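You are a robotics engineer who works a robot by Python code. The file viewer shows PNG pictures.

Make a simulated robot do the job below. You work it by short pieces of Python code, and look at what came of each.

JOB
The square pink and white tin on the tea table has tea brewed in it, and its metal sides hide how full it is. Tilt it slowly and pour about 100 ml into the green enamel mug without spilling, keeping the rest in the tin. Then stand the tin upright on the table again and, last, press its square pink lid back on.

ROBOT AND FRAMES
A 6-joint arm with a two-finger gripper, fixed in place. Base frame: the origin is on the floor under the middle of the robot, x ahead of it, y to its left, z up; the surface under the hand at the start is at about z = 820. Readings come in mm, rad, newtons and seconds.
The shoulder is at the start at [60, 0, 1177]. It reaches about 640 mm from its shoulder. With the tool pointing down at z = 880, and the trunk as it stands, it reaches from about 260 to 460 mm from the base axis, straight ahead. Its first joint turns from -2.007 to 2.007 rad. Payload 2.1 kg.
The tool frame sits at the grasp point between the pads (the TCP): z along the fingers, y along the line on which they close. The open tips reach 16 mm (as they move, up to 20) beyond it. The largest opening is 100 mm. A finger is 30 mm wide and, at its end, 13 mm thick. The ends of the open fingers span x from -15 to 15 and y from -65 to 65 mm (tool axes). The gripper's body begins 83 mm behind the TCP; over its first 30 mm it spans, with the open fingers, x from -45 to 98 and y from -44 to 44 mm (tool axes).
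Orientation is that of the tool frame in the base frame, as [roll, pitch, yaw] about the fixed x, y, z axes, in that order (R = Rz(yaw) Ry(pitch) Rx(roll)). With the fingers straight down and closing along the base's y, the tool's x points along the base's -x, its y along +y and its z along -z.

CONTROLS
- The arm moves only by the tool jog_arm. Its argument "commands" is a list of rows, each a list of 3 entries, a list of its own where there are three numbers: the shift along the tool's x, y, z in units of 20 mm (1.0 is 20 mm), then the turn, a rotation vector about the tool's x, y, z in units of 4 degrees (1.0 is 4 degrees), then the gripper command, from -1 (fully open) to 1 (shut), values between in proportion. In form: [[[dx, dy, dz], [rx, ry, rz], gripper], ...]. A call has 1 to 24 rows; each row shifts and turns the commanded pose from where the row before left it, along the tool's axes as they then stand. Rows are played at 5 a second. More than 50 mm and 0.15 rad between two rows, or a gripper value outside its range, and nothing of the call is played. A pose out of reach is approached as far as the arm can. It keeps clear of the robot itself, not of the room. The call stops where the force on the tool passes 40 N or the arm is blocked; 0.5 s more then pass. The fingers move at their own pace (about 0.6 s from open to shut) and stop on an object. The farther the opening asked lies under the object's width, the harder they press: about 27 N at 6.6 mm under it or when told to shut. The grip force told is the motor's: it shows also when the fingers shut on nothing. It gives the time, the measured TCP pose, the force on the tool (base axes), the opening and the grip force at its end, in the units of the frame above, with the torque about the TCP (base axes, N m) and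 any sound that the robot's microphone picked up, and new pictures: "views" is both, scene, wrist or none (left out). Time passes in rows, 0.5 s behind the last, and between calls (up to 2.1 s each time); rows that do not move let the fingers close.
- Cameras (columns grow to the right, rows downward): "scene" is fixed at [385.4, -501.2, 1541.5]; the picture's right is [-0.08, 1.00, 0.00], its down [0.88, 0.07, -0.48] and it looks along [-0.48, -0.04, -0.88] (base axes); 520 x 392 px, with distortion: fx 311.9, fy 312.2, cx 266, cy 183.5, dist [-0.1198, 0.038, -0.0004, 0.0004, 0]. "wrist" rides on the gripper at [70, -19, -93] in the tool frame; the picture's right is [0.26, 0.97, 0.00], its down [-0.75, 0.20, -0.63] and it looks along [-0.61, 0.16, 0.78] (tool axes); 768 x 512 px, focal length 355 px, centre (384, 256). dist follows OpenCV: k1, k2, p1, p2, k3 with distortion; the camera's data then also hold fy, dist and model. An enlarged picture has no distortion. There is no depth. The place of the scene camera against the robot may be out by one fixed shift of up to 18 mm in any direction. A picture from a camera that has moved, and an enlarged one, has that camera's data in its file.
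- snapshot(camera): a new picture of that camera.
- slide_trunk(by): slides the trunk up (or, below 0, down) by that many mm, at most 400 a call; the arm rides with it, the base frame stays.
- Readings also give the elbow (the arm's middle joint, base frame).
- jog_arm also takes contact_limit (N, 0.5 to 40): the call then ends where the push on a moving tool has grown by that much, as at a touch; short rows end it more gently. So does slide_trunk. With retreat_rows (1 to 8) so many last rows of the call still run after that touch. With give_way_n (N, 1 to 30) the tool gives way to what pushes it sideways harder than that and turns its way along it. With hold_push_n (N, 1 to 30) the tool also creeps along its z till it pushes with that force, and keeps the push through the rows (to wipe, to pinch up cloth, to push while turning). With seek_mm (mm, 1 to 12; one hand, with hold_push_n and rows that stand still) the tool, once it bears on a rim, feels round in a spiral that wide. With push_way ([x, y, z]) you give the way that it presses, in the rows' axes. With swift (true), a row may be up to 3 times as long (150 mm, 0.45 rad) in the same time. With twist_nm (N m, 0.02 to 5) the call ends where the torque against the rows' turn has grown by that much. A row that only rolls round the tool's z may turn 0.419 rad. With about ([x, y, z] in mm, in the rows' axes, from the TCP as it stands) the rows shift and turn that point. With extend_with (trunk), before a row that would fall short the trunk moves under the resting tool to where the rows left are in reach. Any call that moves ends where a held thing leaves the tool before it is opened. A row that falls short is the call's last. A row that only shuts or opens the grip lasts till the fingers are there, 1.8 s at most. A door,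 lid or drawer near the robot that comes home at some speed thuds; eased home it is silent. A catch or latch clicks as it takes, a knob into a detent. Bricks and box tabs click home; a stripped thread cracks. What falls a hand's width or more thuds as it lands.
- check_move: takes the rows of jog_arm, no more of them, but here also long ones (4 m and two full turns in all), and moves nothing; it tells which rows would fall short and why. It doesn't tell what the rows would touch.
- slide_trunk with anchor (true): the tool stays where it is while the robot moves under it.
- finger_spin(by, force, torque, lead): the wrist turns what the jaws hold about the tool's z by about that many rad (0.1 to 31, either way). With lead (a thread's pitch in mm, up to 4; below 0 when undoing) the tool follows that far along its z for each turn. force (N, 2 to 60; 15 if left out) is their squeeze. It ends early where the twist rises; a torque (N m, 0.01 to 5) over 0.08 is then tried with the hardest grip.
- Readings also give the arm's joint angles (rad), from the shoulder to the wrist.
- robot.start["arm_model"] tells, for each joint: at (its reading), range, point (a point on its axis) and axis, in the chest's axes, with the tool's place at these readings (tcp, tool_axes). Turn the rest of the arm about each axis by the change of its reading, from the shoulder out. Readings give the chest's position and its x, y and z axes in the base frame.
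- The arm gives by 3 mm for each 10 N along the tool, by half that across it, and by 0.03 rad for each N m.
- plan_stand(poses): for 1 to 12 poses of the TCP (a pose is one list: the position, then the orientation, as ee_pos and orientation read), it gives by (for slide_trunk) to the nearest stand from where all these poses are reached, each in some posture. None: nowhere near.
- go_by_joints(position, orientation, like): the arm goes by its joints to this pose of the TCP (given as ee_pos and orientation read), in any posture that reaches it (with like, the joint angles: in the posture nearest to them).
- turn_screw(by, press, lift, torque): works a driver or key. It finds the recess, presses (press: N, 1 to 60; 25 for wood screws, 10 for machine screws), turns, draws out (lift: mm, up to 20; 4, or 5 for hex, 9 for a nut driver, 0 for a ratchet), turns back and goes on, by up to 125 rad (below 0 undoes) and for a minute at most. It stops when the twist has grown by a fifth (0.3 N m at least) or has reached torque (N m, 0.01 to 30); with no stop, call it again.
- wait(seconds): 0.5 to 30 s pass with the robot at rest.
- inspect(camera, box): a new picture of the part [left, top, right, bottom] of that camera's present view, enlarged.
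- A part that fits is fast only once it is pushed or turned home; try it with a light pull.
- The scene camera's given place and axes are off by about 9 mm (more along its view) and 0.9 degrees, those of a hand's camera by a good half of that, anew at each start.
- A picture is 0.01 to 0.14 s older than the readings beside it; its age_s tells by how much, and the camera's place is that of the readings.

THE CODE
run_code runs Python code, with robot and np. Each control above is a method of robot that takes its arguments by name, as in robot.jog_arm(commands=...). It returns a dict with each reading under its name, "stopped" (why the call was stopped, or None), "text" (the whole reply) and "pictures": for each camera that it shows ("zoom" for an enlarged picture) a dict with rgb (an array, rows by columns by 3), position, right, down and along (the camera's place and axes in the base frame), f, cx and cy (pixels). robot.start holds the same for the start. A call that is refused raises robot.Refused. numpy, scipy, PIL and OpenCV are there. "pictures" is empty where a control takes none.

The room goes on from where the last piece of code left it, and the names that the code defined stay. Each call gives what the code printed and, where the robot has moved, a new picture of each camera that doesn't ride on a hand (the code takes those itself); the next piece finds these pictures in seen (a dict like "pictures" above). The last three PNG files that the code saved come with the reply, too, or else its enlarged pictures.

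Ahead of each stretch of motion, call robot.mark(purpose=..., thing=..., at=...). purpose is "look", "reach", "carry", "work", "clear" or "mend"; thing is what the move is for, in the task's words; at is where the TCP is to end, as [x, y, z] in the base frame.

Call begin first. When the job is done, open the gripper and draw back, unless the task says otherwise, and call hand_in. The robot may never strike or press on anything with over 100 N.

Request:
begin()

```text
The code runs in /workdir/runs/start0.
t: 0.0
ee_pos: [80.0, -275.2, 1151.1]
orientation: [3.141, 0.0, 3.142]
contact_force: [-0.6, 0.3, -0.1]
torque: [-0.04, -0.01, -0.02]
grip_width: 100.2
gripper_force: 0.1
joint angles: [1.497, 0.199, 0.0, 1.585, 0.0, 1.358, -1.499]
elbow: [64.6, -70.5, 1383.0]
trunk travel left (down, up): [-812.0, 178.0]
chest position: [-0.2, 0.4, 1176.5]
chest axes: [[1.0, 0.0, 0.0], [0.0, 1.0, 0.0], [0.0, 0.0, 1.0]]
at 0 s; pictures: scene
```

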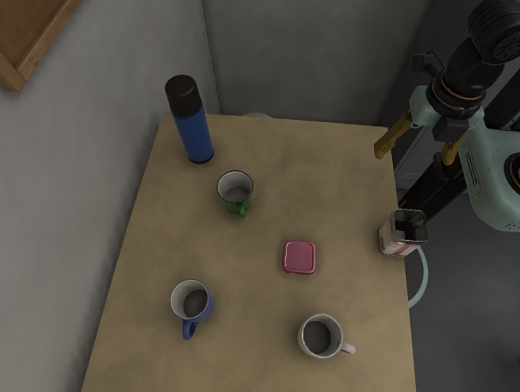

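```python
import json
from PIL import Image
s=robot.start
for k,v in s.items():
    if k!='pictures': print(k, v)
for k,v in s['pictures'].items():
    print(k,{a:b for a,b in v.items() if a!='rgb'})
def save(p,name):
    Image.fromarray(p['rgb']).save(name)
r=robot.inspect(camera='scene',box=[360,190,450,270]); ztin=r['pictures']['zoom']; save(ztin,'a.png'); print({a:b for a,b in ztin.items() if a!='rgb'}, ztin['rgb'].shape)
r=robot.inspect(camera='scene',box=[195,155,280,230]); zmug=r['pictures']['zoom']; save(zmug,'b.png')
r=robot.snapshot(camera='wrist'); w0=r['pictures']['wrist']; save(w0,'c.png'); print({a:b for a,b in w0.items() if a!='rgb'})
```

```text
stopped None
text t: 0.0
ee_pos: [80.0, -275.2, 1151.1]
orientation: [3.141, 0.0, 3.142]
contact_force: [-0.6, 0.3, -0.1]
torque: [-0.04, -0.01, -0.02]
grip_width: 100.2
gripper_force: 0.1
joint angles: [1.497, 0.199, 0.0, 1.585, 0.0, 1.358, -1.499]
elbow: [64.6, -70.5, 1383.0]
trunk travel left (down, up): [-812.0, 178.0]
chest position: [-0.2, 0.4, 1176.5]
chest axes: [[1.0, 0.0, 0.0], [0.0, 1.0, 0.0], [0.0, 0.0, 1.0]]
t 0.0
ee_pos [80.0, -275.2, 1151.1]
orientation [3.141, 0.0, 3.142]
contact_force [-0.6, 0.3, -0.1]
torque [-0.04, -0.01, -0.02]
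grip_width 100.2
gripper_force 0.1
joint angles [1.497, 0.199, 0.0, 1.585, 0.0, 1.358, -1.499]
elbow [64.6, -70.5, 1383.0]
trunk travel left (down, up) [-812.0, 178.0]
chest position [-0.2, 0.4, 1176.5]
chest axes [[1.0, 0.0, 0.0], [0.0, 1.0, 0.0], [0.0, 0.0, 1.0]]
arm_model {'at': [1.49837, 0.19879, 0.0, 1.58546, 0.0, 1.35734, -1.49837], 'range': [[-1.95477, 1.95477], [-0.31416, 2.70526], [0.0, 0.0], [0.03491, 2.56563], [-2.86234, 2.86234], [-2.00713, 2.00713], [-3.00197, 3.00197]], 'point': [[60.0, 0.0, -100.0], [60.0, 0.0, 0.0], [61.0, -12.9, 64.3], [65.3, -72.4, 208.2], [70.3, -141.6, 223.9], [80.0, -275.2, 194.8], [80.0, -275.2, 124.8]], 'axis': [[0.0, 0.0, -1.0], [0.9974, 0.0724, 0.0], [0.0, 0.0, 0.0], [0.9974, 0.0724, 0.0], [0.0707, -0.9747, -0.2119], [0.9974, 0.0724, 0.0], [0.0, 0.0001, -1.0]], 'slides': [False, False, False, False, False, False, False], 'tcp': [80.0, -275.2, -25.2], 'tool_axes': [[-1.0, -0.0001, 0.0], [-0.0001, 1.0, 0.0001], [0.0, 0.0001, -1.0]]}
scene {'position': array([ 385.4, -501.2, 1541.5]), 'right': array([-0.0826,  0.9966,  0.    ]), 'down': array([ 0.8753,  0.0725, -0.4781]), 'along': array([-0.4764, -0.0395, -0.8783]), 'f': 311.9, 'cx': 266.0, 'cy': 183.5, 'fy': 312.2, 'dist': array([-0.1198,  0.038 , -0.0004,  0.0004,  0.    ]), 'model': 'radial', 'age_s': 0.049}
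wrist {'position': array([  10.1, -292.7, 1243.8]), 'right': array([-2.567e-01,  9.664e-01,  6.000e-04]), 'down': array([0.7505, 0.1989, 0.6301]), 'along': array([ 0.6089,  0.1622, -0.7765]), 'f': 355.3, 'cx': 384.0, 'cy': 256.0, 'age_s': 0.034}
{'position': array([ 385.4, -501.2, 1541.5]), 'right': array([-0.0826,  0.9966,  0.    ]), 'down': array([ 0.8753,  0.0725, -0.4781]), 'along': array([-0.4764, -0.0395, -0.8783]), 'f': 1449.9, 'cx': -409.8, 'cy': -30.6, 'age_s': 0.049} (392, 520, 3)
{'position': array([  10.1, -292.7, 1243.8]), 'right': array([-2.567e-01,  9.664e-01,  6.000e-04]), 'down': array([0.7505, 0.1989, 0.6301]), 'along': array([ 0.6089,  0.1622, -0.7765]), 'f': 355.3, 'cx': 384.0, 'cy': 256.0, 'age_s': 0.034}
at 0 s; pictures: a.png, b.png, c.png
```

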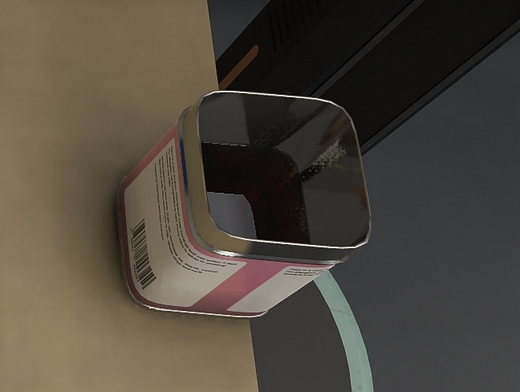

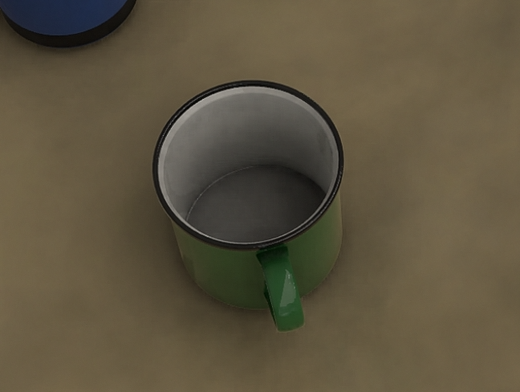

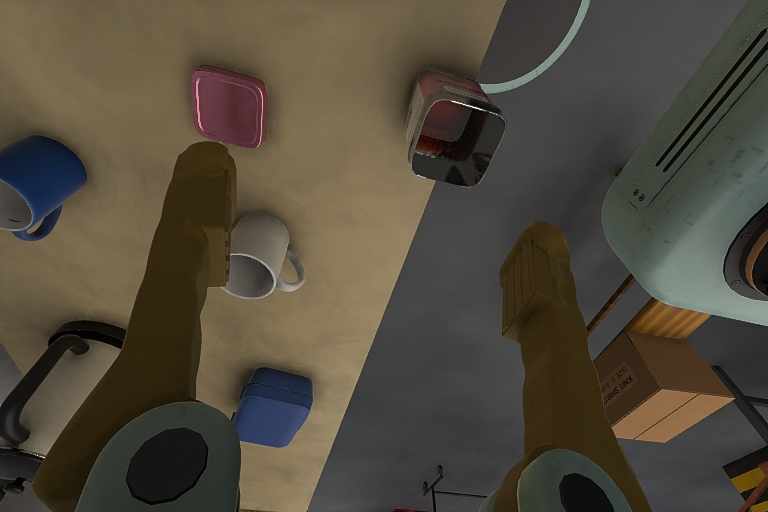

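```python
import cv2
def info(p): return {a:b for a,b in p.items() if a!='rgb'}
def zoom(cam,box,name=None):
    p=robot.inspect(camera=cam,box=box)['pictures']['zoom']
    if name: save(p,name)
    return p
wt=zoom('wrist',[360,60,555,195],'a.png'); print(info(wt),wt['rgb'].shape)
wl=zoom('wrist',[165,55,305,155],'b.png'); print(info(wl))
sl=zoom('scene',[260,228,340,288],'c.png'); print(info(sl))
s0=s['pictures']['scene']
```

```text
{'position': array([  10.1, -292.7, 1243.8]), 'right': array([-2.567e-01,  9.664e-01,  6.000e-04]), 'down': array([0.7505, 0.1989, 0.6301]), 'along': array([ 0.6089,  0.1622, -0.7765]), 'f': 1347.6, 'cx': 105.2, 'cy': 743.3, 'age_s': 0.034} (512, 768, 3)
{'position': array([  10.1, -292.7, 1243.8]), 'right': array([-2.567e-01,  9.664e-01,  6.000e-04]), 'down': array([0.7505, 0.1989, 0.6301]), 'along': array([ 0.6089,  0.1622, -0.7765]), 'f': 1819.3, 'cx': 1146.9, 'cy': 1029.1, 'age_s': 0.034}
{'position': array([ 385.4, -501.2, 1541.5]), 'right': array([-0.0826,  0.9966,  0.    ]), 'down': array([ 0.8753,  0.0725, -0.4781]), 'along': array([-0.4764, -0.0395, -0.8783]), 'f': 1971.0, 'cx': 40.7, 'cy': -281.6, 'age_s': 0.049}
at 0 s; pictures: a.png, b.png, c.png
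```

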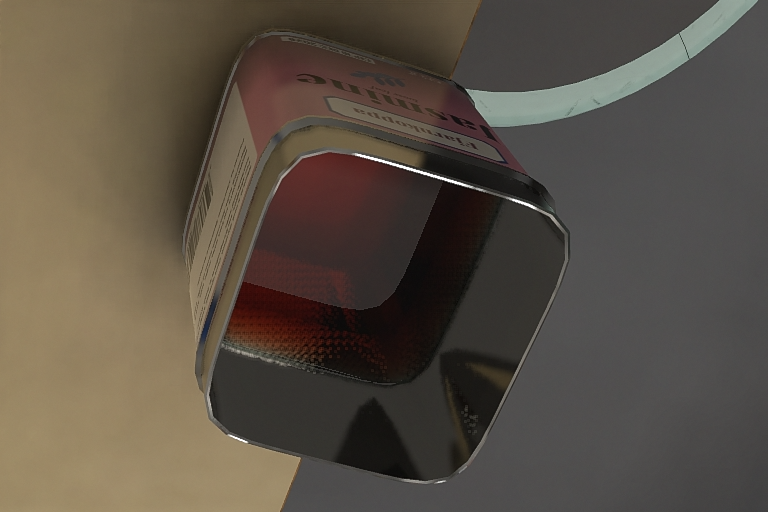

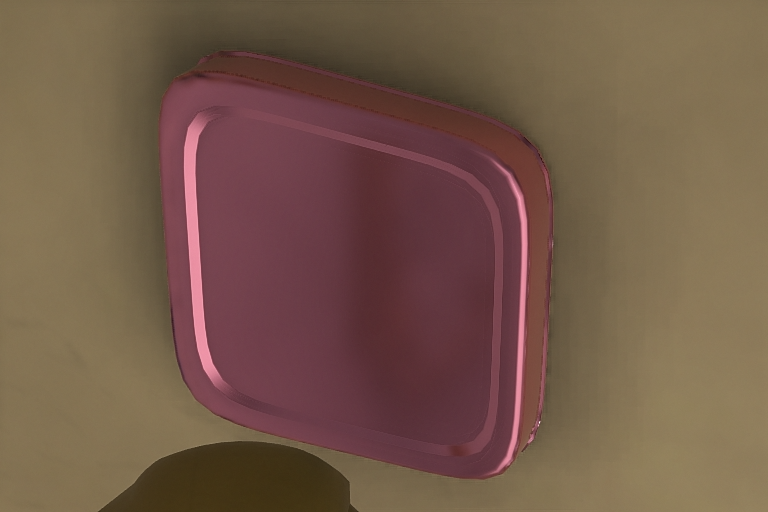

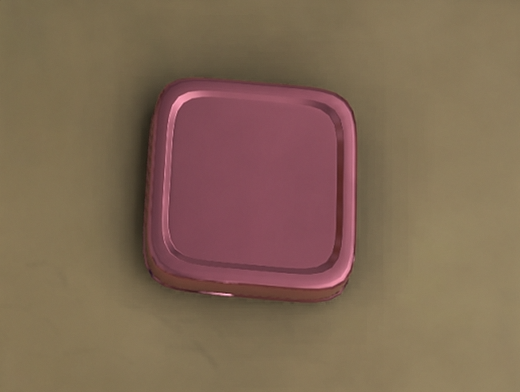

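```python
np.set_printoptions(precision=3,suppress=True,linewidth=150)
def ray(p,u,v):
    if 'dist' in p:
        K=np.array([[p['f'],0,p['cx']],[0,p.get('fy',p['f']),p['cy']],[0,0,1]])
        x,y=cv2.undistortPoints(np.array([[[u,v]]],float),K,np.array(p['dist']))[0,0]
    else:
        x=(u-p['cx'])/p['f']; y=(v-p['cy'])/p['f']
    d=np.array(p['along'])+x*np.array(p['right'])+y*np.array(p['down'])
    return np.array(p['position'],float), d/np.linalg.norm(d)
def onz(p,u,v,z):
    o,d=ray(p,u,v); return o+d*(z-o[2])/d[2]
def proj(p,P):
    P=np.atleast_2d(P)-p['position']
    x=P@p['right']/(P@p['along']); y=P@p['down']/(P@p['along'])
    if 'dist' in p:
        k1,k2,p1,p2,k3=p['dist']; r2=x*x+y*y; g=1+k1*r2+k2*r2*r2+k3*r2**3
        x,y=x*g+2*p1*x*y+p2*(r2+2*x*x), y*g+p1*(r2+2*y*y)+2*p2*x*y
    return np.stack([p['cx']+p['f']*x,p['cy']+p.get('fy',p['f'])*y],1)
def tri(*obs):
    A=np.zeros((3,3));b=np.zeros(3);rs=[]
    for p,u,v in obs:
        o,d=ray(p,u,v);M=np.eye(3)-np.outer(d,d);A+=M;b+=M@o;rs.append((o,M))
    X=np.linalg.solve(A,b)
    return X,[float(np.linalg.norm(M@(X-o))) for o,M in rs]
# lid inner corners
print('lid',tri((wl,210,118),(sl,182,100)))
print(tri((wl,487,190),(sl,330,110)))
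print(tri((wl,477,440),(sl,327,258)))
print(tri((wl,220,380),(sl,176,250)))
print('rim',tri((wt,300,162),(ztin,204,95)))
print(tri((wt,560,218),(ztin,347,111)))
print(tri((wt,457,476),(ztin,364,242)))
print(tri((wt,214,425),(ztin,217,228)))
for z in (820,830):
  print(z,[onz(wt,*q,z) for q in [(255,36),(455,80),(184,250)]],[onz(ztin,*q,z) for q in [(118,185),(134,303),(262,315)]])
for z in (900,910,920,930):
  print(z,[onz(wt,*q,z) for q in [(300,162),(560,218),(457,476),(214,425)]],[onz(ztin,*q,z) for q in [(204,95),(347,111),(364,242),(217,228)]])
for z in (890,900,910):
  print('mug',z,[onz(zmug,*q,z) for q in [(153,165),(344,160),(248,80),(248,250)]])
print([onz(s0,*q,820) for q in [(166,113),(388,127),(414,391),(82,391),(200,152),(200,305),(317,328)]])
```

```text
lid (array([ 152.472, -465.199,  815.016]), [1.9605709045686022, 1.9605709045684705])
(array([ 151.873, -408.071,  814.176]), [3.0128679831227716, 3.0128679831228284])
(array([ 208.619, -408.181,  817.222]), [3.6757432514414807, 3.6757432514415815])
(array([ 209.759, -464.825,  818.104]), [1.8668552832738132, 1.86685528327395])
rim (array([  87.265, -229.015,  910.182]), [5.211518347408402, 5.21151834740837])
(array([  85.691, -159.989,  902.981]), [4.046822796208275, 4.046822796208279])
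(array([ 153.088, -162.468,  910.352]), [7.925250676881838, 7.92525067688183])
(array([ 154.25 , -230.486,  913.445]), [6.875110596658967, 6.8751105966589146])
820 [array([  81.474, -229.452,  820.   ]), array([  77.529, -169.771,  820.   ]), array([ 144.405, -231.304,  820.   ])] [array([  99.419, -247.322,  820.   ]), array([ 162.018, -244.981,  820.   ]), array([ 162.874, -181.592,  820.   ])]
830 [array([  79.789, -230.944,  830.   ]), array([  75.938, -172.671,  830.   ]), array([ 141.236, -232.753,  830.   ])] [array([ 103.382, -250.841,  830.   ]), array([ 165.114, -248.532,  830.   ]), array([ 165.958, -186.022,  830.   ])]
900 [array([  91.46 , -221.822,  900.   ]), array([  87.384, -154.49 ,  900.   ]), array([ 160.014, -149.648,  900.   ]), array([ 162.779, -220.898,  900.   ])] [array([  81.609, -230.096,  900.   ]), array([  84.391, -162.92 ,  900.   ]), array([ 149.579, -165.93 ,  900.   ]), array([ 148.397, -232.059,  900.   ])]
910 [array([  89.093, -223.884,  910.   ]), array([  85.136, -158.51 ,  910.   ]), array([ 155.654, -153.809,  910.   ]), array([ 158.338, -222.986,  910.   ])] [array([  86.345, -234.322,  910.   ]), array([  89.083, -168.193,  910.   ]), array([ 153.255, -171.157,  910.   ]), array([ 152.092, -236.254,  910.   ])]
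920 [array([  86.727, -225.946,  920.   ]), array([  82.888, -162.53 ,  920.   ]), array([ 151.293, -157.97 ,  920.   ]), array([ 153.897, -225.075,  920.   ])] [array([  91.081, -238.548,  920.   ]), array([  93.776, -173.467,  920.   ]), array([ 156.931, -176.383,  920.   ]), array([ 155.786, -240.45 ,  920.   ])]
930 [array([  84.36 , -228.007,  930.   ]), array([  80.64, -166.55,  930.  ]), array([ 146.933, -162.131,  930.   ]), array([ 149.456, -227.163,  930.   ])] [array([  95.816, -242.774,  930.   ]), array([  98.468, -178.74 ,  930.   ]), array([ 160.607, -181.609,  930.   ]), array([ 159.481, -244.645,  930.   ])]
mug 890 [array([  50.28 , -646.382,  890.   ]), array([  40.503, -559.757,  890.   ]), array([   1.815, -609.049,  890.   ]), array([  89.096, -597.607,  890.   ])]
mug 900 [array([  55.424, -644.154,  900.   ]), array([  45.797, -558.858,  900.   ]), array([   7.703, -607.394,  900.   ]), array([  93.644, -596.128,  900.   ])]
mug 910 [array([  60.568, -641.925,  910.   ]), array([  51.091, -557.96 ,  910.   ]), array([  13.59 , -605.738,  910.   ]), array([  98.192, -594.648,  910.   ])]
[array([-225.603, -859.613,  820.   ]), array([-227.652, -185.779,  820.   ]), array([ 448.842, -193.429,  820.   ]), array([ 508.716, -870.514,  820.   ]), array([ -90.837, -726.569,  820.   ]), array([ 311.447, -654.192,  820.   ]), array([ 337.62 , -395.103,  820.   ])]
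at 0 s; pictures: none, as the robot has not moved
```

```python
g1=zoom('scene',[360,45,520,185],'a.png')
g2=zoom('scene',[380,100,520,320],'b.png')
g3=zoom('wrist',[420,200,720,512],'c.png')
```

```text
at 0 s; pictures: a.png, b.png, c.png
```

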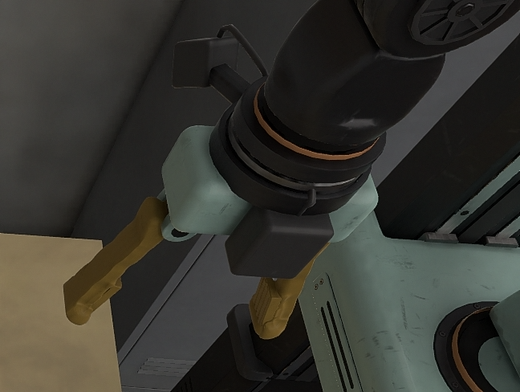

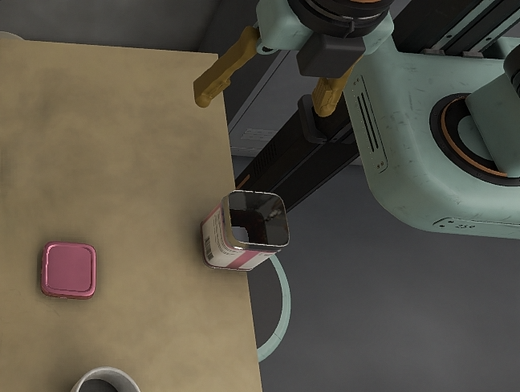

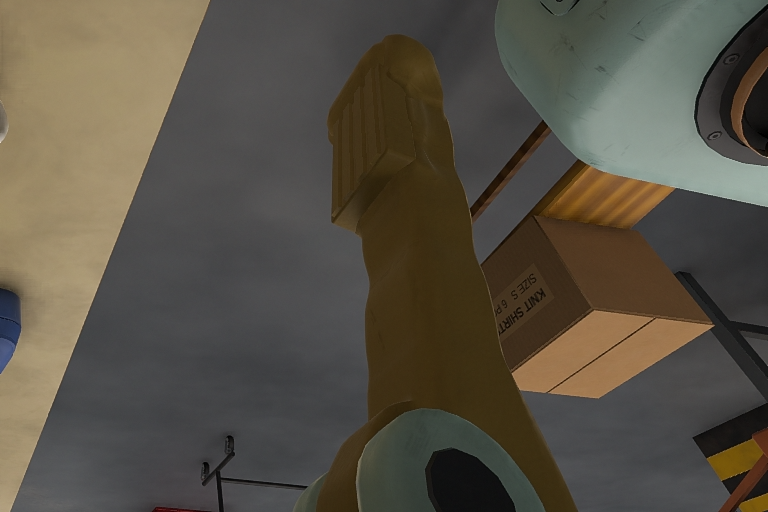

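```python
from scipy.spatial.transform import Rotation as Rot
def pose(r): return np.array(r['ee_pos'],float), Rot.from_euler('xyz',r['orientation']).as_matrix()
P0,R0=pose(s)
def toolray(p,u,v,P,R):
    o,d=ray(p,u,v); return R.T@(o-P),R.T@d
print(toolray(w0,384,256,P0,R0))
for q in [(332,220),(386,150),(380,65),(333,115),(398,35),(355,232),(412,158),(367,330),(370,415),(505,360),(400,402)]:
    o,d=toolray(g3,*q,P0,R0)
    print(q,'y50',o+d*(50-o[1])/d[1],'x-10',o+d*(-10-o[0])/d[0],'x0',o+d*(0-o[0])/d[0],'x10',o+d*(10-o[0])/d[0])
for q in [(207,142),(235,165),(226,285),(208,287),(200,350),(197,400),(238,430)]:
    o,d=toolray(w0,*q,P0,R0)
    print(q,'y-50',o+d*(-50-o[1])/d[1],'x-10',o+d*(-10-o[0])/d[0],'x0',o+d*(0-o[0])/d[0],'x10',o+d*(10-o[0])/d[0])
print('scene')
for q in [(76,322),(88,312),(120,288),(160,240),(150,200),(190,235),(265,335),(252,310),(165,160),(375,200)]:
    o,d=toolray(g1,*q,P0,R0)
    print(q,'x-10',o+d*(-10-o[0])/d[0],'x0',o+d*(0-o[0])/d[0])
# chest vents
print('chest',tri((w0,638,195),(g2,381,168)),tri((w0,758,30),(g2,358,85)))
for z in (1000,1040,1075): print(z,[onz(g2,*q,z) for q in [(365,175),(420,230),(385,100),(430,130),(515,238)]])
```

```text
(array([ 69.907, -17.417, -92.71 ]), array([-0.609,  0.161,  0.777]))
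(332, 220) y50 [-18.153  50.    -11.085] x-10 [-10.     43.758 -18.642] x0 [  0.     36.102 -27.911] x10 [ 10.     28.447 -37.181]
(386, 150) y50 [  4.545  50.    -11.52 ] x-10 [-10.     65.002   6.547] x0 [ 0.    54.688 -5.875] x10 [ 10.     44.373 -18.296]
(380, 65) y50 [12.947 50.     5.371] x-10 [-10.     77.159  44.883] x0 [ 0.    65.323 27.664] x10 [10.    53.488 10.445]
(333, 115) y50 [-5.712 50.    10.089] x-10 [-10.     53.823  15.918] x0 [ 0.    44.907  2.324] x10 [ 10.     35.992 -11.271]
(398, 35) y50 [20.365 50.     5.829] x-10 [-10.     91.32   66.224] x0 [ 0.    77.712 46.334] x10 [10.    64.104 26.444]
(355, 232) y50 [-12.255  50.    -18.673] x-10 [-10.     48.15  -20.705] x0 [  0.     39.944 -29.716] x10 [ 10.     31.739 -38.727]
(412, 158) y50 [  9.355  50.    -18.259] x-10 [-10.     71.549   5.538] x0 [ 0.    60.415 -6.757] x10 [ 10.     49.282 -19.052]
(367, 330) y50 [-18.305  50.    -36.479] x-10 [-10.     43.653 -41.773] x0 [  0.     36.01  -48.148] x10 [ 10.     28.368 -54.522]
(370, 415) y50 [-24.839  50.    -48.817] x-10 [-10.     39.441 -55.692] x0 [  0.     32.326 -60.324] x10 [ 10.     25.21  -64.957]
(505, 360) y50 [  7.886  50.    -54.611] x-10 [-10.     69.442 -43.625] x0 [  0.     58.572 -49.767] x10 [ 10.     47.702 -55.91 ]
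(400, 402) y50 [-15.852  50.    -50.3  ] x-10 [-10.     45.4   -53.194] x0 [  0.     37.539 -58.14 ] x10 [ 10.     29.677 -63.085]
(207, 142) y-50 [ 27.817 -50.     -9.625] x-10 [-10.    -79.275  65.025] x0 [  0.    -71.534  45.285] x10 [ 10.    -63.793  25.545]
(235, 165) y-50 [ 11.965 -50.     10.965] x-10 [-10.    -62.352  50.266] x0 [  0.    -56.728  32.373] x10 [ 10.    -51.105  14.48 ]
(226, 285) y-50 [-31.463 -50.      1.031] x-10 [-10.    -43.101 -18.817] x0 [  0.    -39.887 -28.064] x10 [ 10.    -36.673 -37.312]
(208, 287) y-50 [-17.161 -50.    -14.309] x-10 [-10.    -47.32  -20.757] x0 [  0.    -43.578 -29.762] x10 [ 10.    -39.835 -38.766]
(200, 350) y-50 [-37.069 -50.    -23.317] x-10 [-10.    -41.755 -40.876] x0 [  0.    -38.709 -47.363] x10 [ 10.    -35.663 -53.85 ]
(197, 400) y-50 [-58.208 -50.    -28.989] x-10 [-10.    -37.739 -52.966] x0 [  0.    -35.196 -57.94 ] x10 [ 10.    -32.653 -62.914]
(238, 430) y-50 [-185.119  -50.      17.631] x-10 [-10.    -27.626 -58.137] x0 [  0.    -26.348 -62.464] x10 [ 10.    -25.071 -66.791]
scene
(76, 322) x-10 [-10.    -62.603  38.835] x0 [  0.    -57.074  53.374]
(88, 312) x-10 [-10.    -58.949  27.018] x0 [  0.    -53.296  41.157]
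(120, 288) x-10 [-10.    -48.961   0.343] x0 [  0.    -42.969  13.579]
(160, 240) x-10 [-10.    -43.91  -44.809] x0 [  0.    -37.748 -33.101]
(150, 200) x-10 [-10.    -61.286 -75.122] x0 [  0.    -55.712 -64.441]
(190, 235) x-10 [-10.    -30.288 -50.394] x0 [  0.    -23.665 -38.876]
(265, 335) x-10 [-10.     55.49   39.015] x0 [ 0.    65.018 53.561]
(252, 310) x-10 [-10.     34.579  13.478] x0 [ 0.    43.4   27.159]
(165, 160) x-10 [ -10.     -65.204 -103.   ] x0 [  0.    -59.763 -93.263]
(375, 200) x-10 [-10.     44.923 -84.862] x0 [  0.     54.094 -74.511]
chest (array([  86.609,  -91.41 , 1013.731]), [8.73874908657615, 8.73874908657604]) (array([ -13.712, -110.083, 1033.109]), [4.463271955774161, 4.4632719557740845])
1000 [array([  94.251, -112.88 , 1000.   ]), array([ 158.192,  -68.644, 1000.   ]), array([ -15.595,  -61.866, 1000.   ]), array([  25.113,  -18.431, 1000.   ]), array([ 159.028,   32.673, 1000.   ])]
1040 [array([ 115.758, -141.565, 1040.   ]), array([ 174.976, -100.597, 1040.   ]), array([  14.026,  -94.319, 1040.   ]), array([  51.727,  -54.093, 1040.   ]), array([ 175.749,   -6.764, 1040.   ])]
1075 [array([ 134.576, -166.664, 1075.   ]), array([ 189.661, -128.555, 1075.   ]), array([  39.945, -122.716, 1075.   ]), array([  75.014,  -85.297, 1075.   ]), array([ 190.381,  -41.271, 1075.   ])]
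at 0 s; pictures: none, as the robot has not moved
```

```python
fL=zoom('wrist',[70,125,340,305],'a.png')
fR=zoom('wrist',[420,205,660,365],'b.png')
fS=zoom('scene',[368,95,478,178],'c.png')
```

```text
at 0 s; pictures: a.png, b.png, c.png
```

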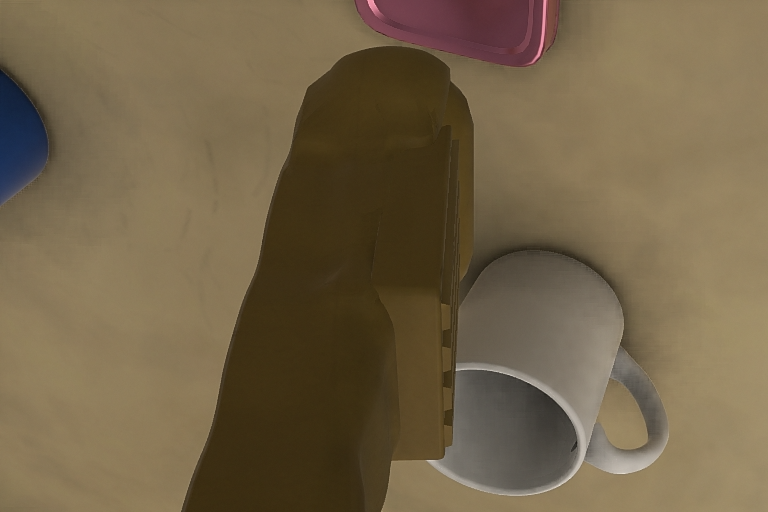

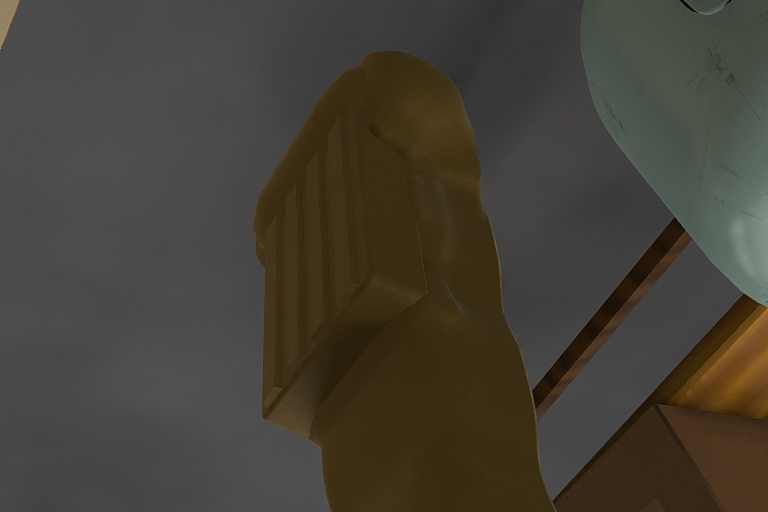

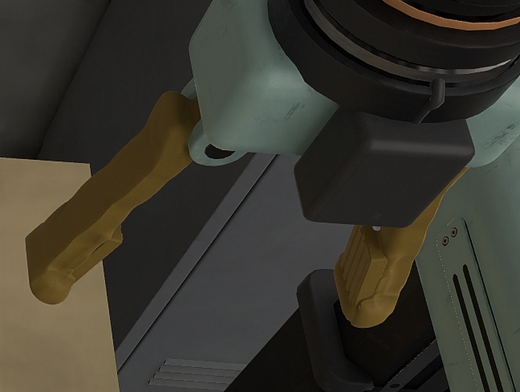

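```python
def tri_rays(rs):
    A=np.zeros((3,3));b=np.zeros(3)
    for o,d in rs:
        M=np.eye(3)-np.outer(d,d);A+=M;b+=M@o
    X=np.linalg.solve(A,b)
    return X,round(float(np.linalg.norm((np.eye(3)-np.outer(rs[0][1],rs[0][1]))@(X-rs[0][0]))),2)
m=np.array([1,-1,1])
for a,b in [((372,275),(441,287)),((263,417),(445,459)),((357,110),(447,127)),((427,293),(378,287)),((311,437),(394,460)),((352,283),(450,303)),((274,388),(453,444))]:
    o,d=toolray(fR,*a,P0,R0);o2,d2=toolray(fL,*b,P0,R0)
    print(a,tri_rays([(o,d),(o2*m,d2*m)]))
o,d=toolray(w0,586,497,P0,R0);o2,d2=toolray(w0,167,465,P0,R0);print('pivot',tri_rays([(o,d),(o2*m,d2*m)]))
o,d=toolray(w0,556,449,P0,R0);o2,d2=toolray(w0,188,401,P0,R0);print('knuckle front',tri_rays([(o,d),(o2*m,d2*m)]))
o,d=toolray(fR,388,50,P0,R0);o2,d2=toolray(fL,392,46,P0,R0);print('tip',tri_rays([(o,d),(o2*m,d2*m)]))
im=np.clip((w0['rgb']/255.)**0.6*255,0,255).astype(np.uint8); Image.fromarray(im).resize((1536,1024)).save('a.png')
```

```text
(372, 275) (array([ 12.472,  42.394, -20.782]), 0.18)
(263, 417) (array([ -8.43 ,  42.327, -20.693]), 0.04)
(357, 110) (array([12.099, 51.013,  6.922]), 0.03)
(427, 293) (array([ 12.873,  46.802, -22.596]), 0.06)
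(311, 437) (array([ -7.26 ,  46.2  , -23.143]), 0.04)
(352, 283) (array([ 10.298,  41.951, -19.892]), 0.11)
(274, 388) (array([ -4.194,  41.05 , -21.577]), 0.73)
pivot (array([ 12.68 ,  32.225, -72.809]), 0.62)
knuckle front (array([  6.851,  34.732, -61.867]), 0.14)
tip (array([ 9.361, 64.369, 27.792]), 0.11)
at 0 s; pictures: a.png
```

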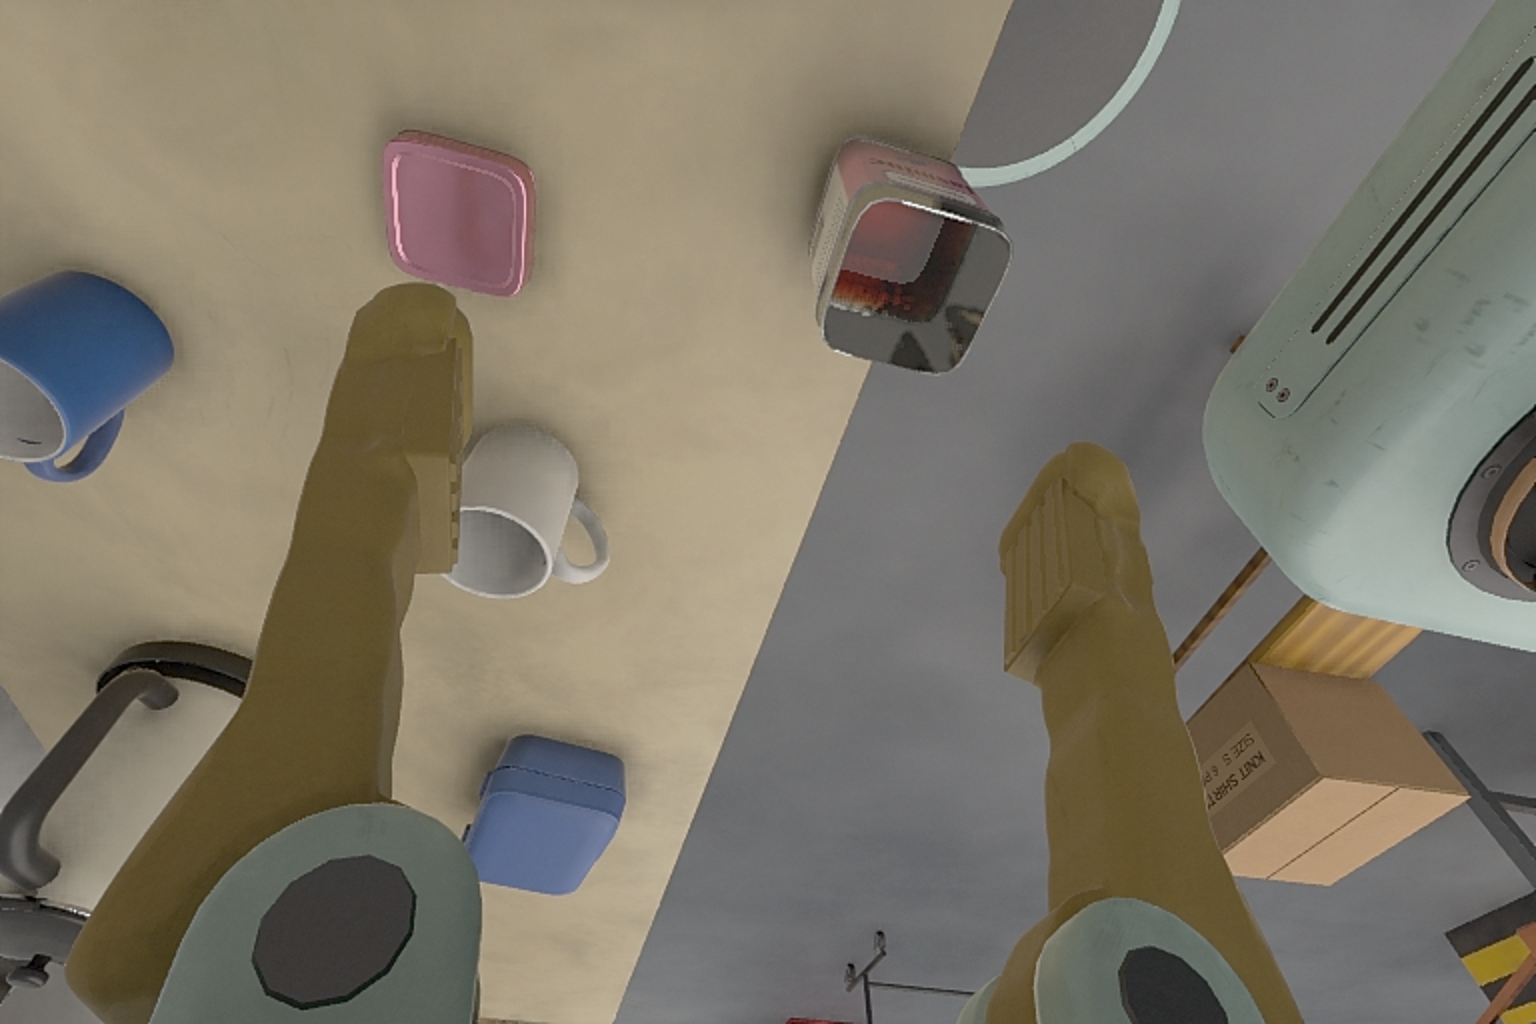

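```python
from scipy.optimize import least_squares
def rsq(h,r,n=8):
    pts=[]
    for k,(sx,sy) in enumerate([(1,1),(-1,1),(-1,-1),(1,-1)]):
        for a in np.linspace(k*np.pi/2,(k+1)*np.pi/2,n):
            pts.append([sx*(h-r)+r*np.cos(a),sy*(h-r)+r*np.sin(a)])
    return np.array(pts)
def sd_rsq(q,h,r):
    a=np.abs(q)-(h-r)
    return np.linalg.norm(np.maximum(a,0),axis=-1)+np.minimum(a.max(-1),0)-r
def Rz(a): return Rot.from_rotvec([0,0,a]).as_matrix()
def fit_rsq(p,uv,z,x0):
    Q=np.array([onz(p,u,v,z)[:2] for u,v in uv])
    f=lambda x: sd_rsq((Q-x[:2])@Rz(x[2])[:2,:2],x[3],x[4])
    r=least_squares(f,x0); return r.x,np.std(r.fun)
rim_w=[(330,151),(400,166),(480,189),(531,205),(556,217),(569,238),(568,262),(530,348),(485,440),(468,466),(444,482),(415,483),(330,463),(250,444),(224,432),(208,412),(207,388),(240,288),(276,190),(288,168),(306,154)]
rim_s=[(218,91),(270,94),(322,99),(338,105),(350,117),(357,133),(365,180),(371,222),(368,239),(357,248),(339,249),(290,245),(245,240),(225,234),(212,221),(206,203),(201,160),(196,117),(197,103),(205,94)]
for z in (910,920,930):
    print(z,fit_rsq(wt,rim_w,z,[120,-195,0,37,12]),fit_rsq(ztin,rim_s,z,[120,-195,0,37,12]))
def draw(p,curves,name,gamma=0.7,scale=1):
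    im=np.clip((p['rgb']/255.)**gamma*255,0,255).astype(np.uint8)
    im=cv2.resize(im,None,fx=scale,fy=scale,interpolation=cv2.INTER_CUBIC).copy()
    cols=[(0,255,0),(255,255,0),(0,255,255),(255,0,255),(255,128,0),(255,0,0),(0,128,255)]
    for i,c in enumerate(curves):
        uv=(proj(p,c)+0.5)*scale-0.5
        cv2.polylines(im,[np.round(uv*16).astype(np.int32)],True,cols[i%7],1,cv2.LINE_AA,4)
    Image.fromarray(im).save(name)
def sq3(c,yaw,h,r,z):
    q=rsq(h,r)@Rz(yaw)[:2,:2].T+np.array(c[:2]); return np.c_[q,np.full(len(q),z)]
def circ(c,r,z):
    a=np.linspace(0,2*np.pi,72,endpoint=False); return np.c_[c[0]+r*np.cos(a),c[1]+r*np.sin(a),np.full(72,z)]
for p,uv,n in ((wt,rim_w,'a.png'),(ztin,rim_s,'b.png')):
    x,_=fit_rsq(p,uv,925,[120,-195,0,37,12])
    draw(p,[sq3(x,x[2],x[3],x[4],925),sq3(x,x[2],x[3]+1.5,x[4]+1,820),sq3(x,x[2],x[3]-.5,x[4],880),sq3(x,x[2],x[3]-.5,x[4],822)],n,scale=1.5)
Q=np.array([onz(zmug,*q,900)[:2] for q in [(153,165),(344,160),(248,80),(248,250)]]); c=Q.mean(0); print(c,np.linalg.norm(Q-c,axis=1))
draw(zmug,[circ(c,43,900),circ(c,41,820),circ(c,38,824)],'c.png',scale=2)
```

```text
910 (array([ 122.479, -189.467,   -0.002,   38.432,   13.752]), np.float64(0.2258385876080857)) (array([ 120.296, -202.777,   -0.013,   36.907,   14.61 ]), np.float64(0.21077524422056237))
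920 (array([ 119.112, -192.56 ,   -0.002,   37.281,   13.34 ]), np.float64(0.2190729019398718)) (array([ 124.494, -207.503,   -0.013,   36.322,   14.378]), np.float64(0.2074375523087749))
930 (array([ 115.745, -195.652,   -0.002,   36.129,   12.928]), np.float64(0.2123072162704702)) (array([ 128.692, -212.228,   -0.013,   35.738,   14.147]), np.float64(0.20409986039665087))
[  50.642 -601.633] [42.788 43.049 43.324 43.353]
at 0 s; pictures: a.png, b.png, c.png
```

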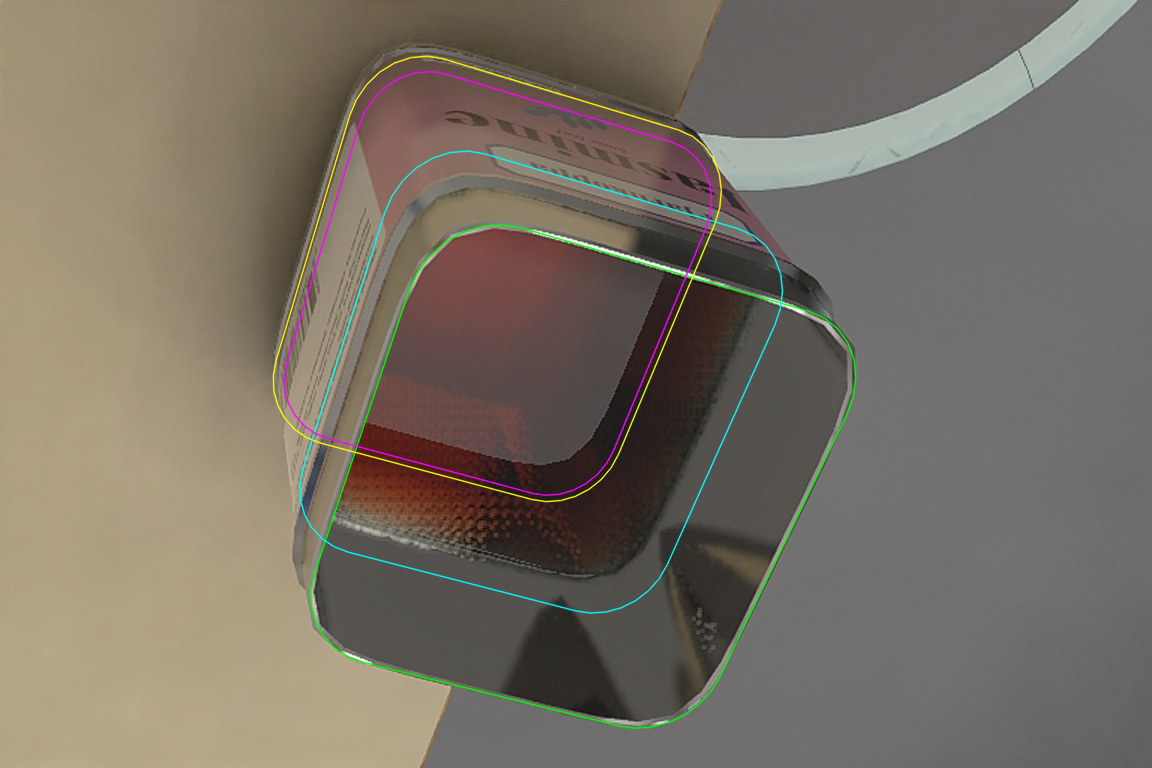

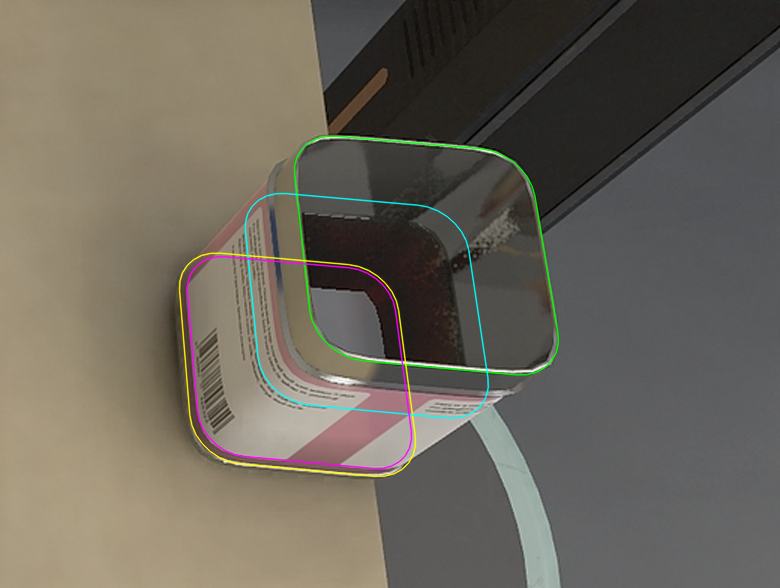

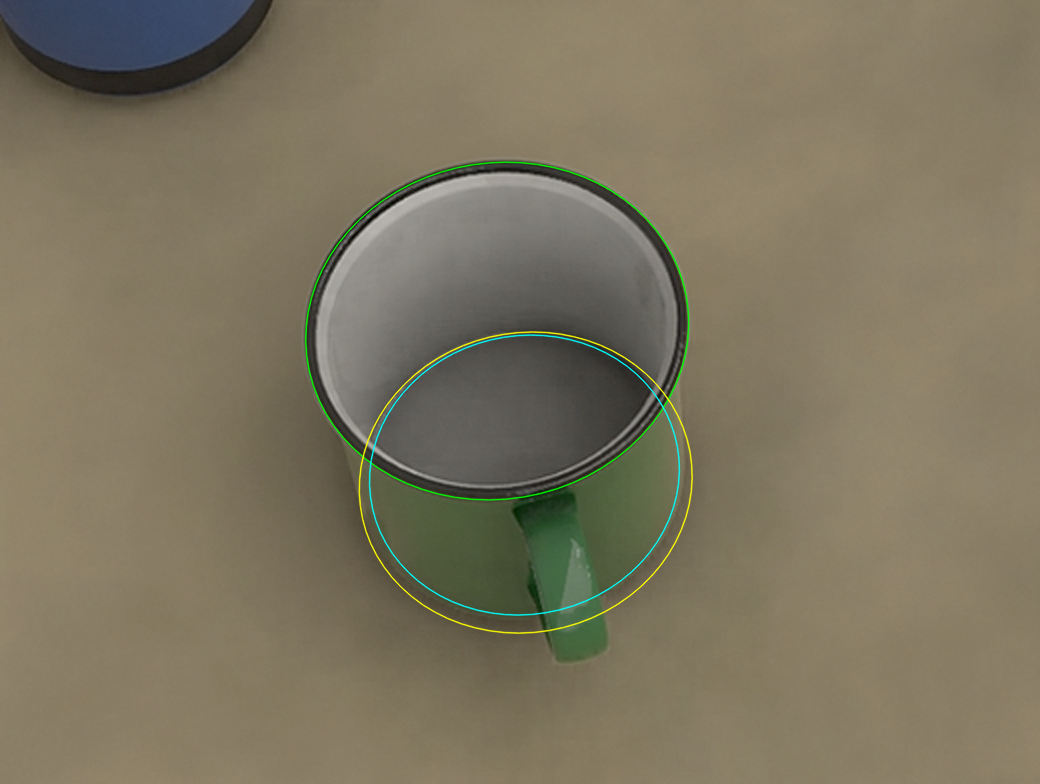

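```python
am=s['arm_model']; AT=np.array(am['at']); PT=np.array(am['point']); AX=np.array(am['axis']); RG=np.array(am['range'])
J=[0,1,3,4,5,6]
def fk(q,ch=1176.5,full=False):
    # q: 6 angles
    R=np.eye(3);t=np.zeros(3);pts=[]
    for k,j in enumerate(J):
        pts.append(R@PT[j]+t+[0,0,ch])
        Rj=Rot.from_rotvec(AX[j]/np.linalg.norm(AX[j])*(q[k]-AT[j])).as_matrix()
        t=t+R@(PT[j]-Rj@PT[j]);R=R@Rj
    P=R@np.array(am['tcp'])+t+[0,0,ch]; Rt=R@np.array(am['tool_axes']).T
    return (P,Rt,pts) if full else (P,Rt)
def ik(P,R,q0,ch):
    def f(q):
        p,r=fk(q,ch); return np.r_[p-P,200*Rot.from_matrix(r@R.T).as_rotvec()]
    lo,hi=RG[J,0],RG[J,1]
    r=least_squares(f,np.clip(q0,lo+1e-4,hi-1e-4),bounds=(lo,hi),xtol=1e-6,ftol=1e-6)
    return r.x,np.linalg.norm(r.fun)
def Rgrip(az,phi):
    az,phi=np.radians(az),np.radians(phi)
    a=np.array([np.cos(az),np.sin(az),0]);c=np.array([0,0,1.])
    z=np.cos(phi)*a-np.sin(phi)*c;x=np.sin(phi)*a+np.cos(phi)*c
    return np.c_[x,np.cross(z,x),z]
q0=np.array(s['joint angles'])[J]
print(fk(q0),Rgrip(180,90))
for phi in (10,15,20,25,30):
  for ch in (1176,1120,1060,1000):
    q=q0.copy();worst=0
    for t in np.linspace(0,1,12):
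        P=(1-t)*(P0+[0,0,ch-1176.5])+t*np.array([116,-195,880]);q,e=ik(P,Rgrip(180,90+(phi-90)*t),q,ch);worst=max(worst,e)
    print(phi,ch,q,round(e,1),round(worst,1))
# pour: wrist position relative to the lip
for phi in (10,15,20,25,30):
  for psi in (45,55,65,90):
    out=[]
    for th in (40,55,62,70,78):
        Rg=Rgrip(-psi,phi) # pour direction = +x
        a=np.array([np.cos(np.radians(-psi)),np.sin(np.radians(-psi)),0]);b=np.cross([0,0,1],a)
        lip=(23.5*(a+b) if psi<90 else 23.5*b)+[13,0,45]-3*a
        Rt=Rot.from_rotvec([0,np.radians(th),0]).as_matrix()
        w=Rt@(-220*Rg[:,2]-lip)
        out.append((int(np.hypot(w[0],w[1])),int(np.degrees(np.arctan2(-w[1],-w[0]))),int(w[2])))
    print(phi,psi,out)
```

```text
(array([  80.374, -275.129, 1151.336]), array([[-1.   , -0.002, -0.   ],
       [-0.002,  1.   ,  0.001],
       [ 0.   ,  0.001, -1.   ]])) [[-1.  0. -0.]
 [ 0.  1.  0.]
 [ 0.  0. -1.]]
10 1176 [ 0.621  2.012  0.447 -0.665  1.951 -0.406] 0.0 0.0
10 1120 [ 0.621  1.595  1.079 -0.625  1.778 -0.271] 0.0 0.0
10 1060 [ 0.621  1.318  1.365 -0.624  1.771 -0.266] 0.0 0.0
10 1000 [ 0.621  1.08   1.528 -0.635  1.832 -0.311] 0.0 0.0
15 1176 [ 0.628  1.8    0.823 -0.613  1.734 -0.299] 0.0 0.0
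15 1120 [ 0.628  1.491  1.218 -0.607  1.663 -0.25 ] 0.0 0.0
15 1060 [ 0.628  1.231  1.454 -0.608  1.684 -0.264] 0.0 0.0
15 1000 [ 0.628  1.001  1.585 -0.617  1.764 -0.321] 0.0 0.0
20 1176 [ 0.638  1.667  1.036 -0.594  1.581 -0.255] 0.0 0.0
20 1120 [ 0.638  1.394  1.343 -0.594  1.553 -0.237] 0.0 0.0
20 1060 [ 0.638  1.145  1.54  -0.595  1.597 -0.266] 0.0 0.0
20 1000 [ 0.638  0.922  1.643 -0.6    1.695 -0.333] 0.0 0.0
25 1176 [ 0.652  1.556  1.206 -0.588  1.444 -0.228] 0.0 0.0
25 1120 [ 0.652  1.302  1.459 -0.588  1.446 -0.229] 0.0 0.0
25 1060 [ 0.652  1.06   1.623 -0.584  1.51  -0.272] 0.0 0.0
25 1000 [ 0.652  0.844  1.701 -0.583  1.626 -0.349] 0.0 0.0
30 1176 [ 0.669  1.457  1.353 -0.589  1.316 -0.21 ] 0.0 0.0
30 1120 [ 0.669  1.214  1.567 -0.585  1.34  -0.226] 0.0 0.0
30 1060 [ 0.669  0.977  1.704 -0.574  1.424 -0.282] 0.0 0.0
30 1000 [ 0.669  0.765  1.758 -0.567  1.558 -0.368] 0.0 0.0
10 45 [(216, -44, 121), (192, -51, 157), (180, -56, 171), (168, -63, 183), (158, -72, 191)]
10 55 [(224, -53, 102), (207, -60, 133), (199, -64, 145), (191, -70, 155), (185, -77, 163)]
10 65 [(231, -62, 81), (221, -68, 106), (216, -71, 115), (211, -75, 124), (207, -80, 130)]
10 90 [(216, -81, 18), (215, -82, 26), (214, -83, 29), (214, -84, 31), (214, -86, 34)]
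15 45 [(204, -46, 134), (179, -55, 166), (168, -61, 177), (158, -69, 186), (150, -79, 192)]
15 55 [(213, -56, 115), (196, -64, 142), (189, -69, 152), (183, -75, 159), (178, -82, 164)]
15 65 [(222, -64, 94), (211, -71, 115), (207, -75, 122), (204, -80, 128), (201, -85, 132)]
15 90 [(210, -84, 32), (209, -86, 36), (209, -88, 37), (209, -89, 38), (209, -91, 38)]
20 45 [(191, -48, 145), (166, -59, 173), (157, -66, 182), (148, -75, 189), (144, -86, 192)]
20 55 [(202, -58, 127), (185, -68, 150), (179, -73, 157), (174, -81, 163), (172, -88, 165)]
20 65 [(211, -67, 106), (202, -75, 124), (199, -80, 129), (196, -85, 132), (196, -90, 133)]
20 90 [(203, -87, 46), (203, -91, 47), (203, -92, 46), (204, -94, 44), (204, -96, 41)]
25 45 [(177, -51, 155), (154, -64, 179), (145, -72, 185), (140, -82, 190), (139, -93, 191)]
25 55 [(189, -61, 138), (174, -72, 157), (169, -79, 162), (166, -86, 165), (167, -94, 164)]
25 65 [(200, -70, 118), (192, -79, 131), (190, -84, 134), (189, -90, 135), (190, -96, 134)]
25 90 [(196, -90, 60), (197, -95, 57), (198, -97, 54), (199, -99, 50), (200, -101, 45)]
30 45 [(163, -54, 164), (141, -69, 183), (135, -78, 188), (132, -89, 190), (135, -101, 188)]
30 55 [(176, -64, 148), (163, -77, 162), (160, -84, 165), (159, -93, 166), (162, -101, 163)]
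30 65 [(188, -73, 129), (182, -84, 138), (181, -89, 139), (182, -95, 138), (185, -101, 134)]
30 90 [(188, -94, 73), (190, -99, 67), (191, -102, 62), (193, -104, 56), (195, -106, 49)]
at 0 s; pictures: none, as the robot has not moved
```

```python
def T(pts,P,R): return np.atleast_2d(pts)@R.T+P
def tcirc(r,z): return circ([0,0],r,z)
g4=zoom('scene',[400,45,510,150])
cur=[T(tcirc(44,-83),P0,R0),T(tcirc(40,-130),P0,R0),T(tcirc(30,-150),P0,R0),T([[0,0,0],[0,0,-220]],P0,R0),T([[70,-19,-93],[70,-19,-120]],P0,R0),T([[-15,65,16],[15,65,16],[15,-65,16],[-15,-65,16]],P0,R0),T([[0,0,-130],[-80,0,-130]],P0,R0)]
draw(g4,cur,'a.png',gamma=0.55,scale=2.2)
draw(g4,[],'b.png',gamma=0.45,scale=2.2)
```

```text
at 0 s; pictures: a.png, b.png
```

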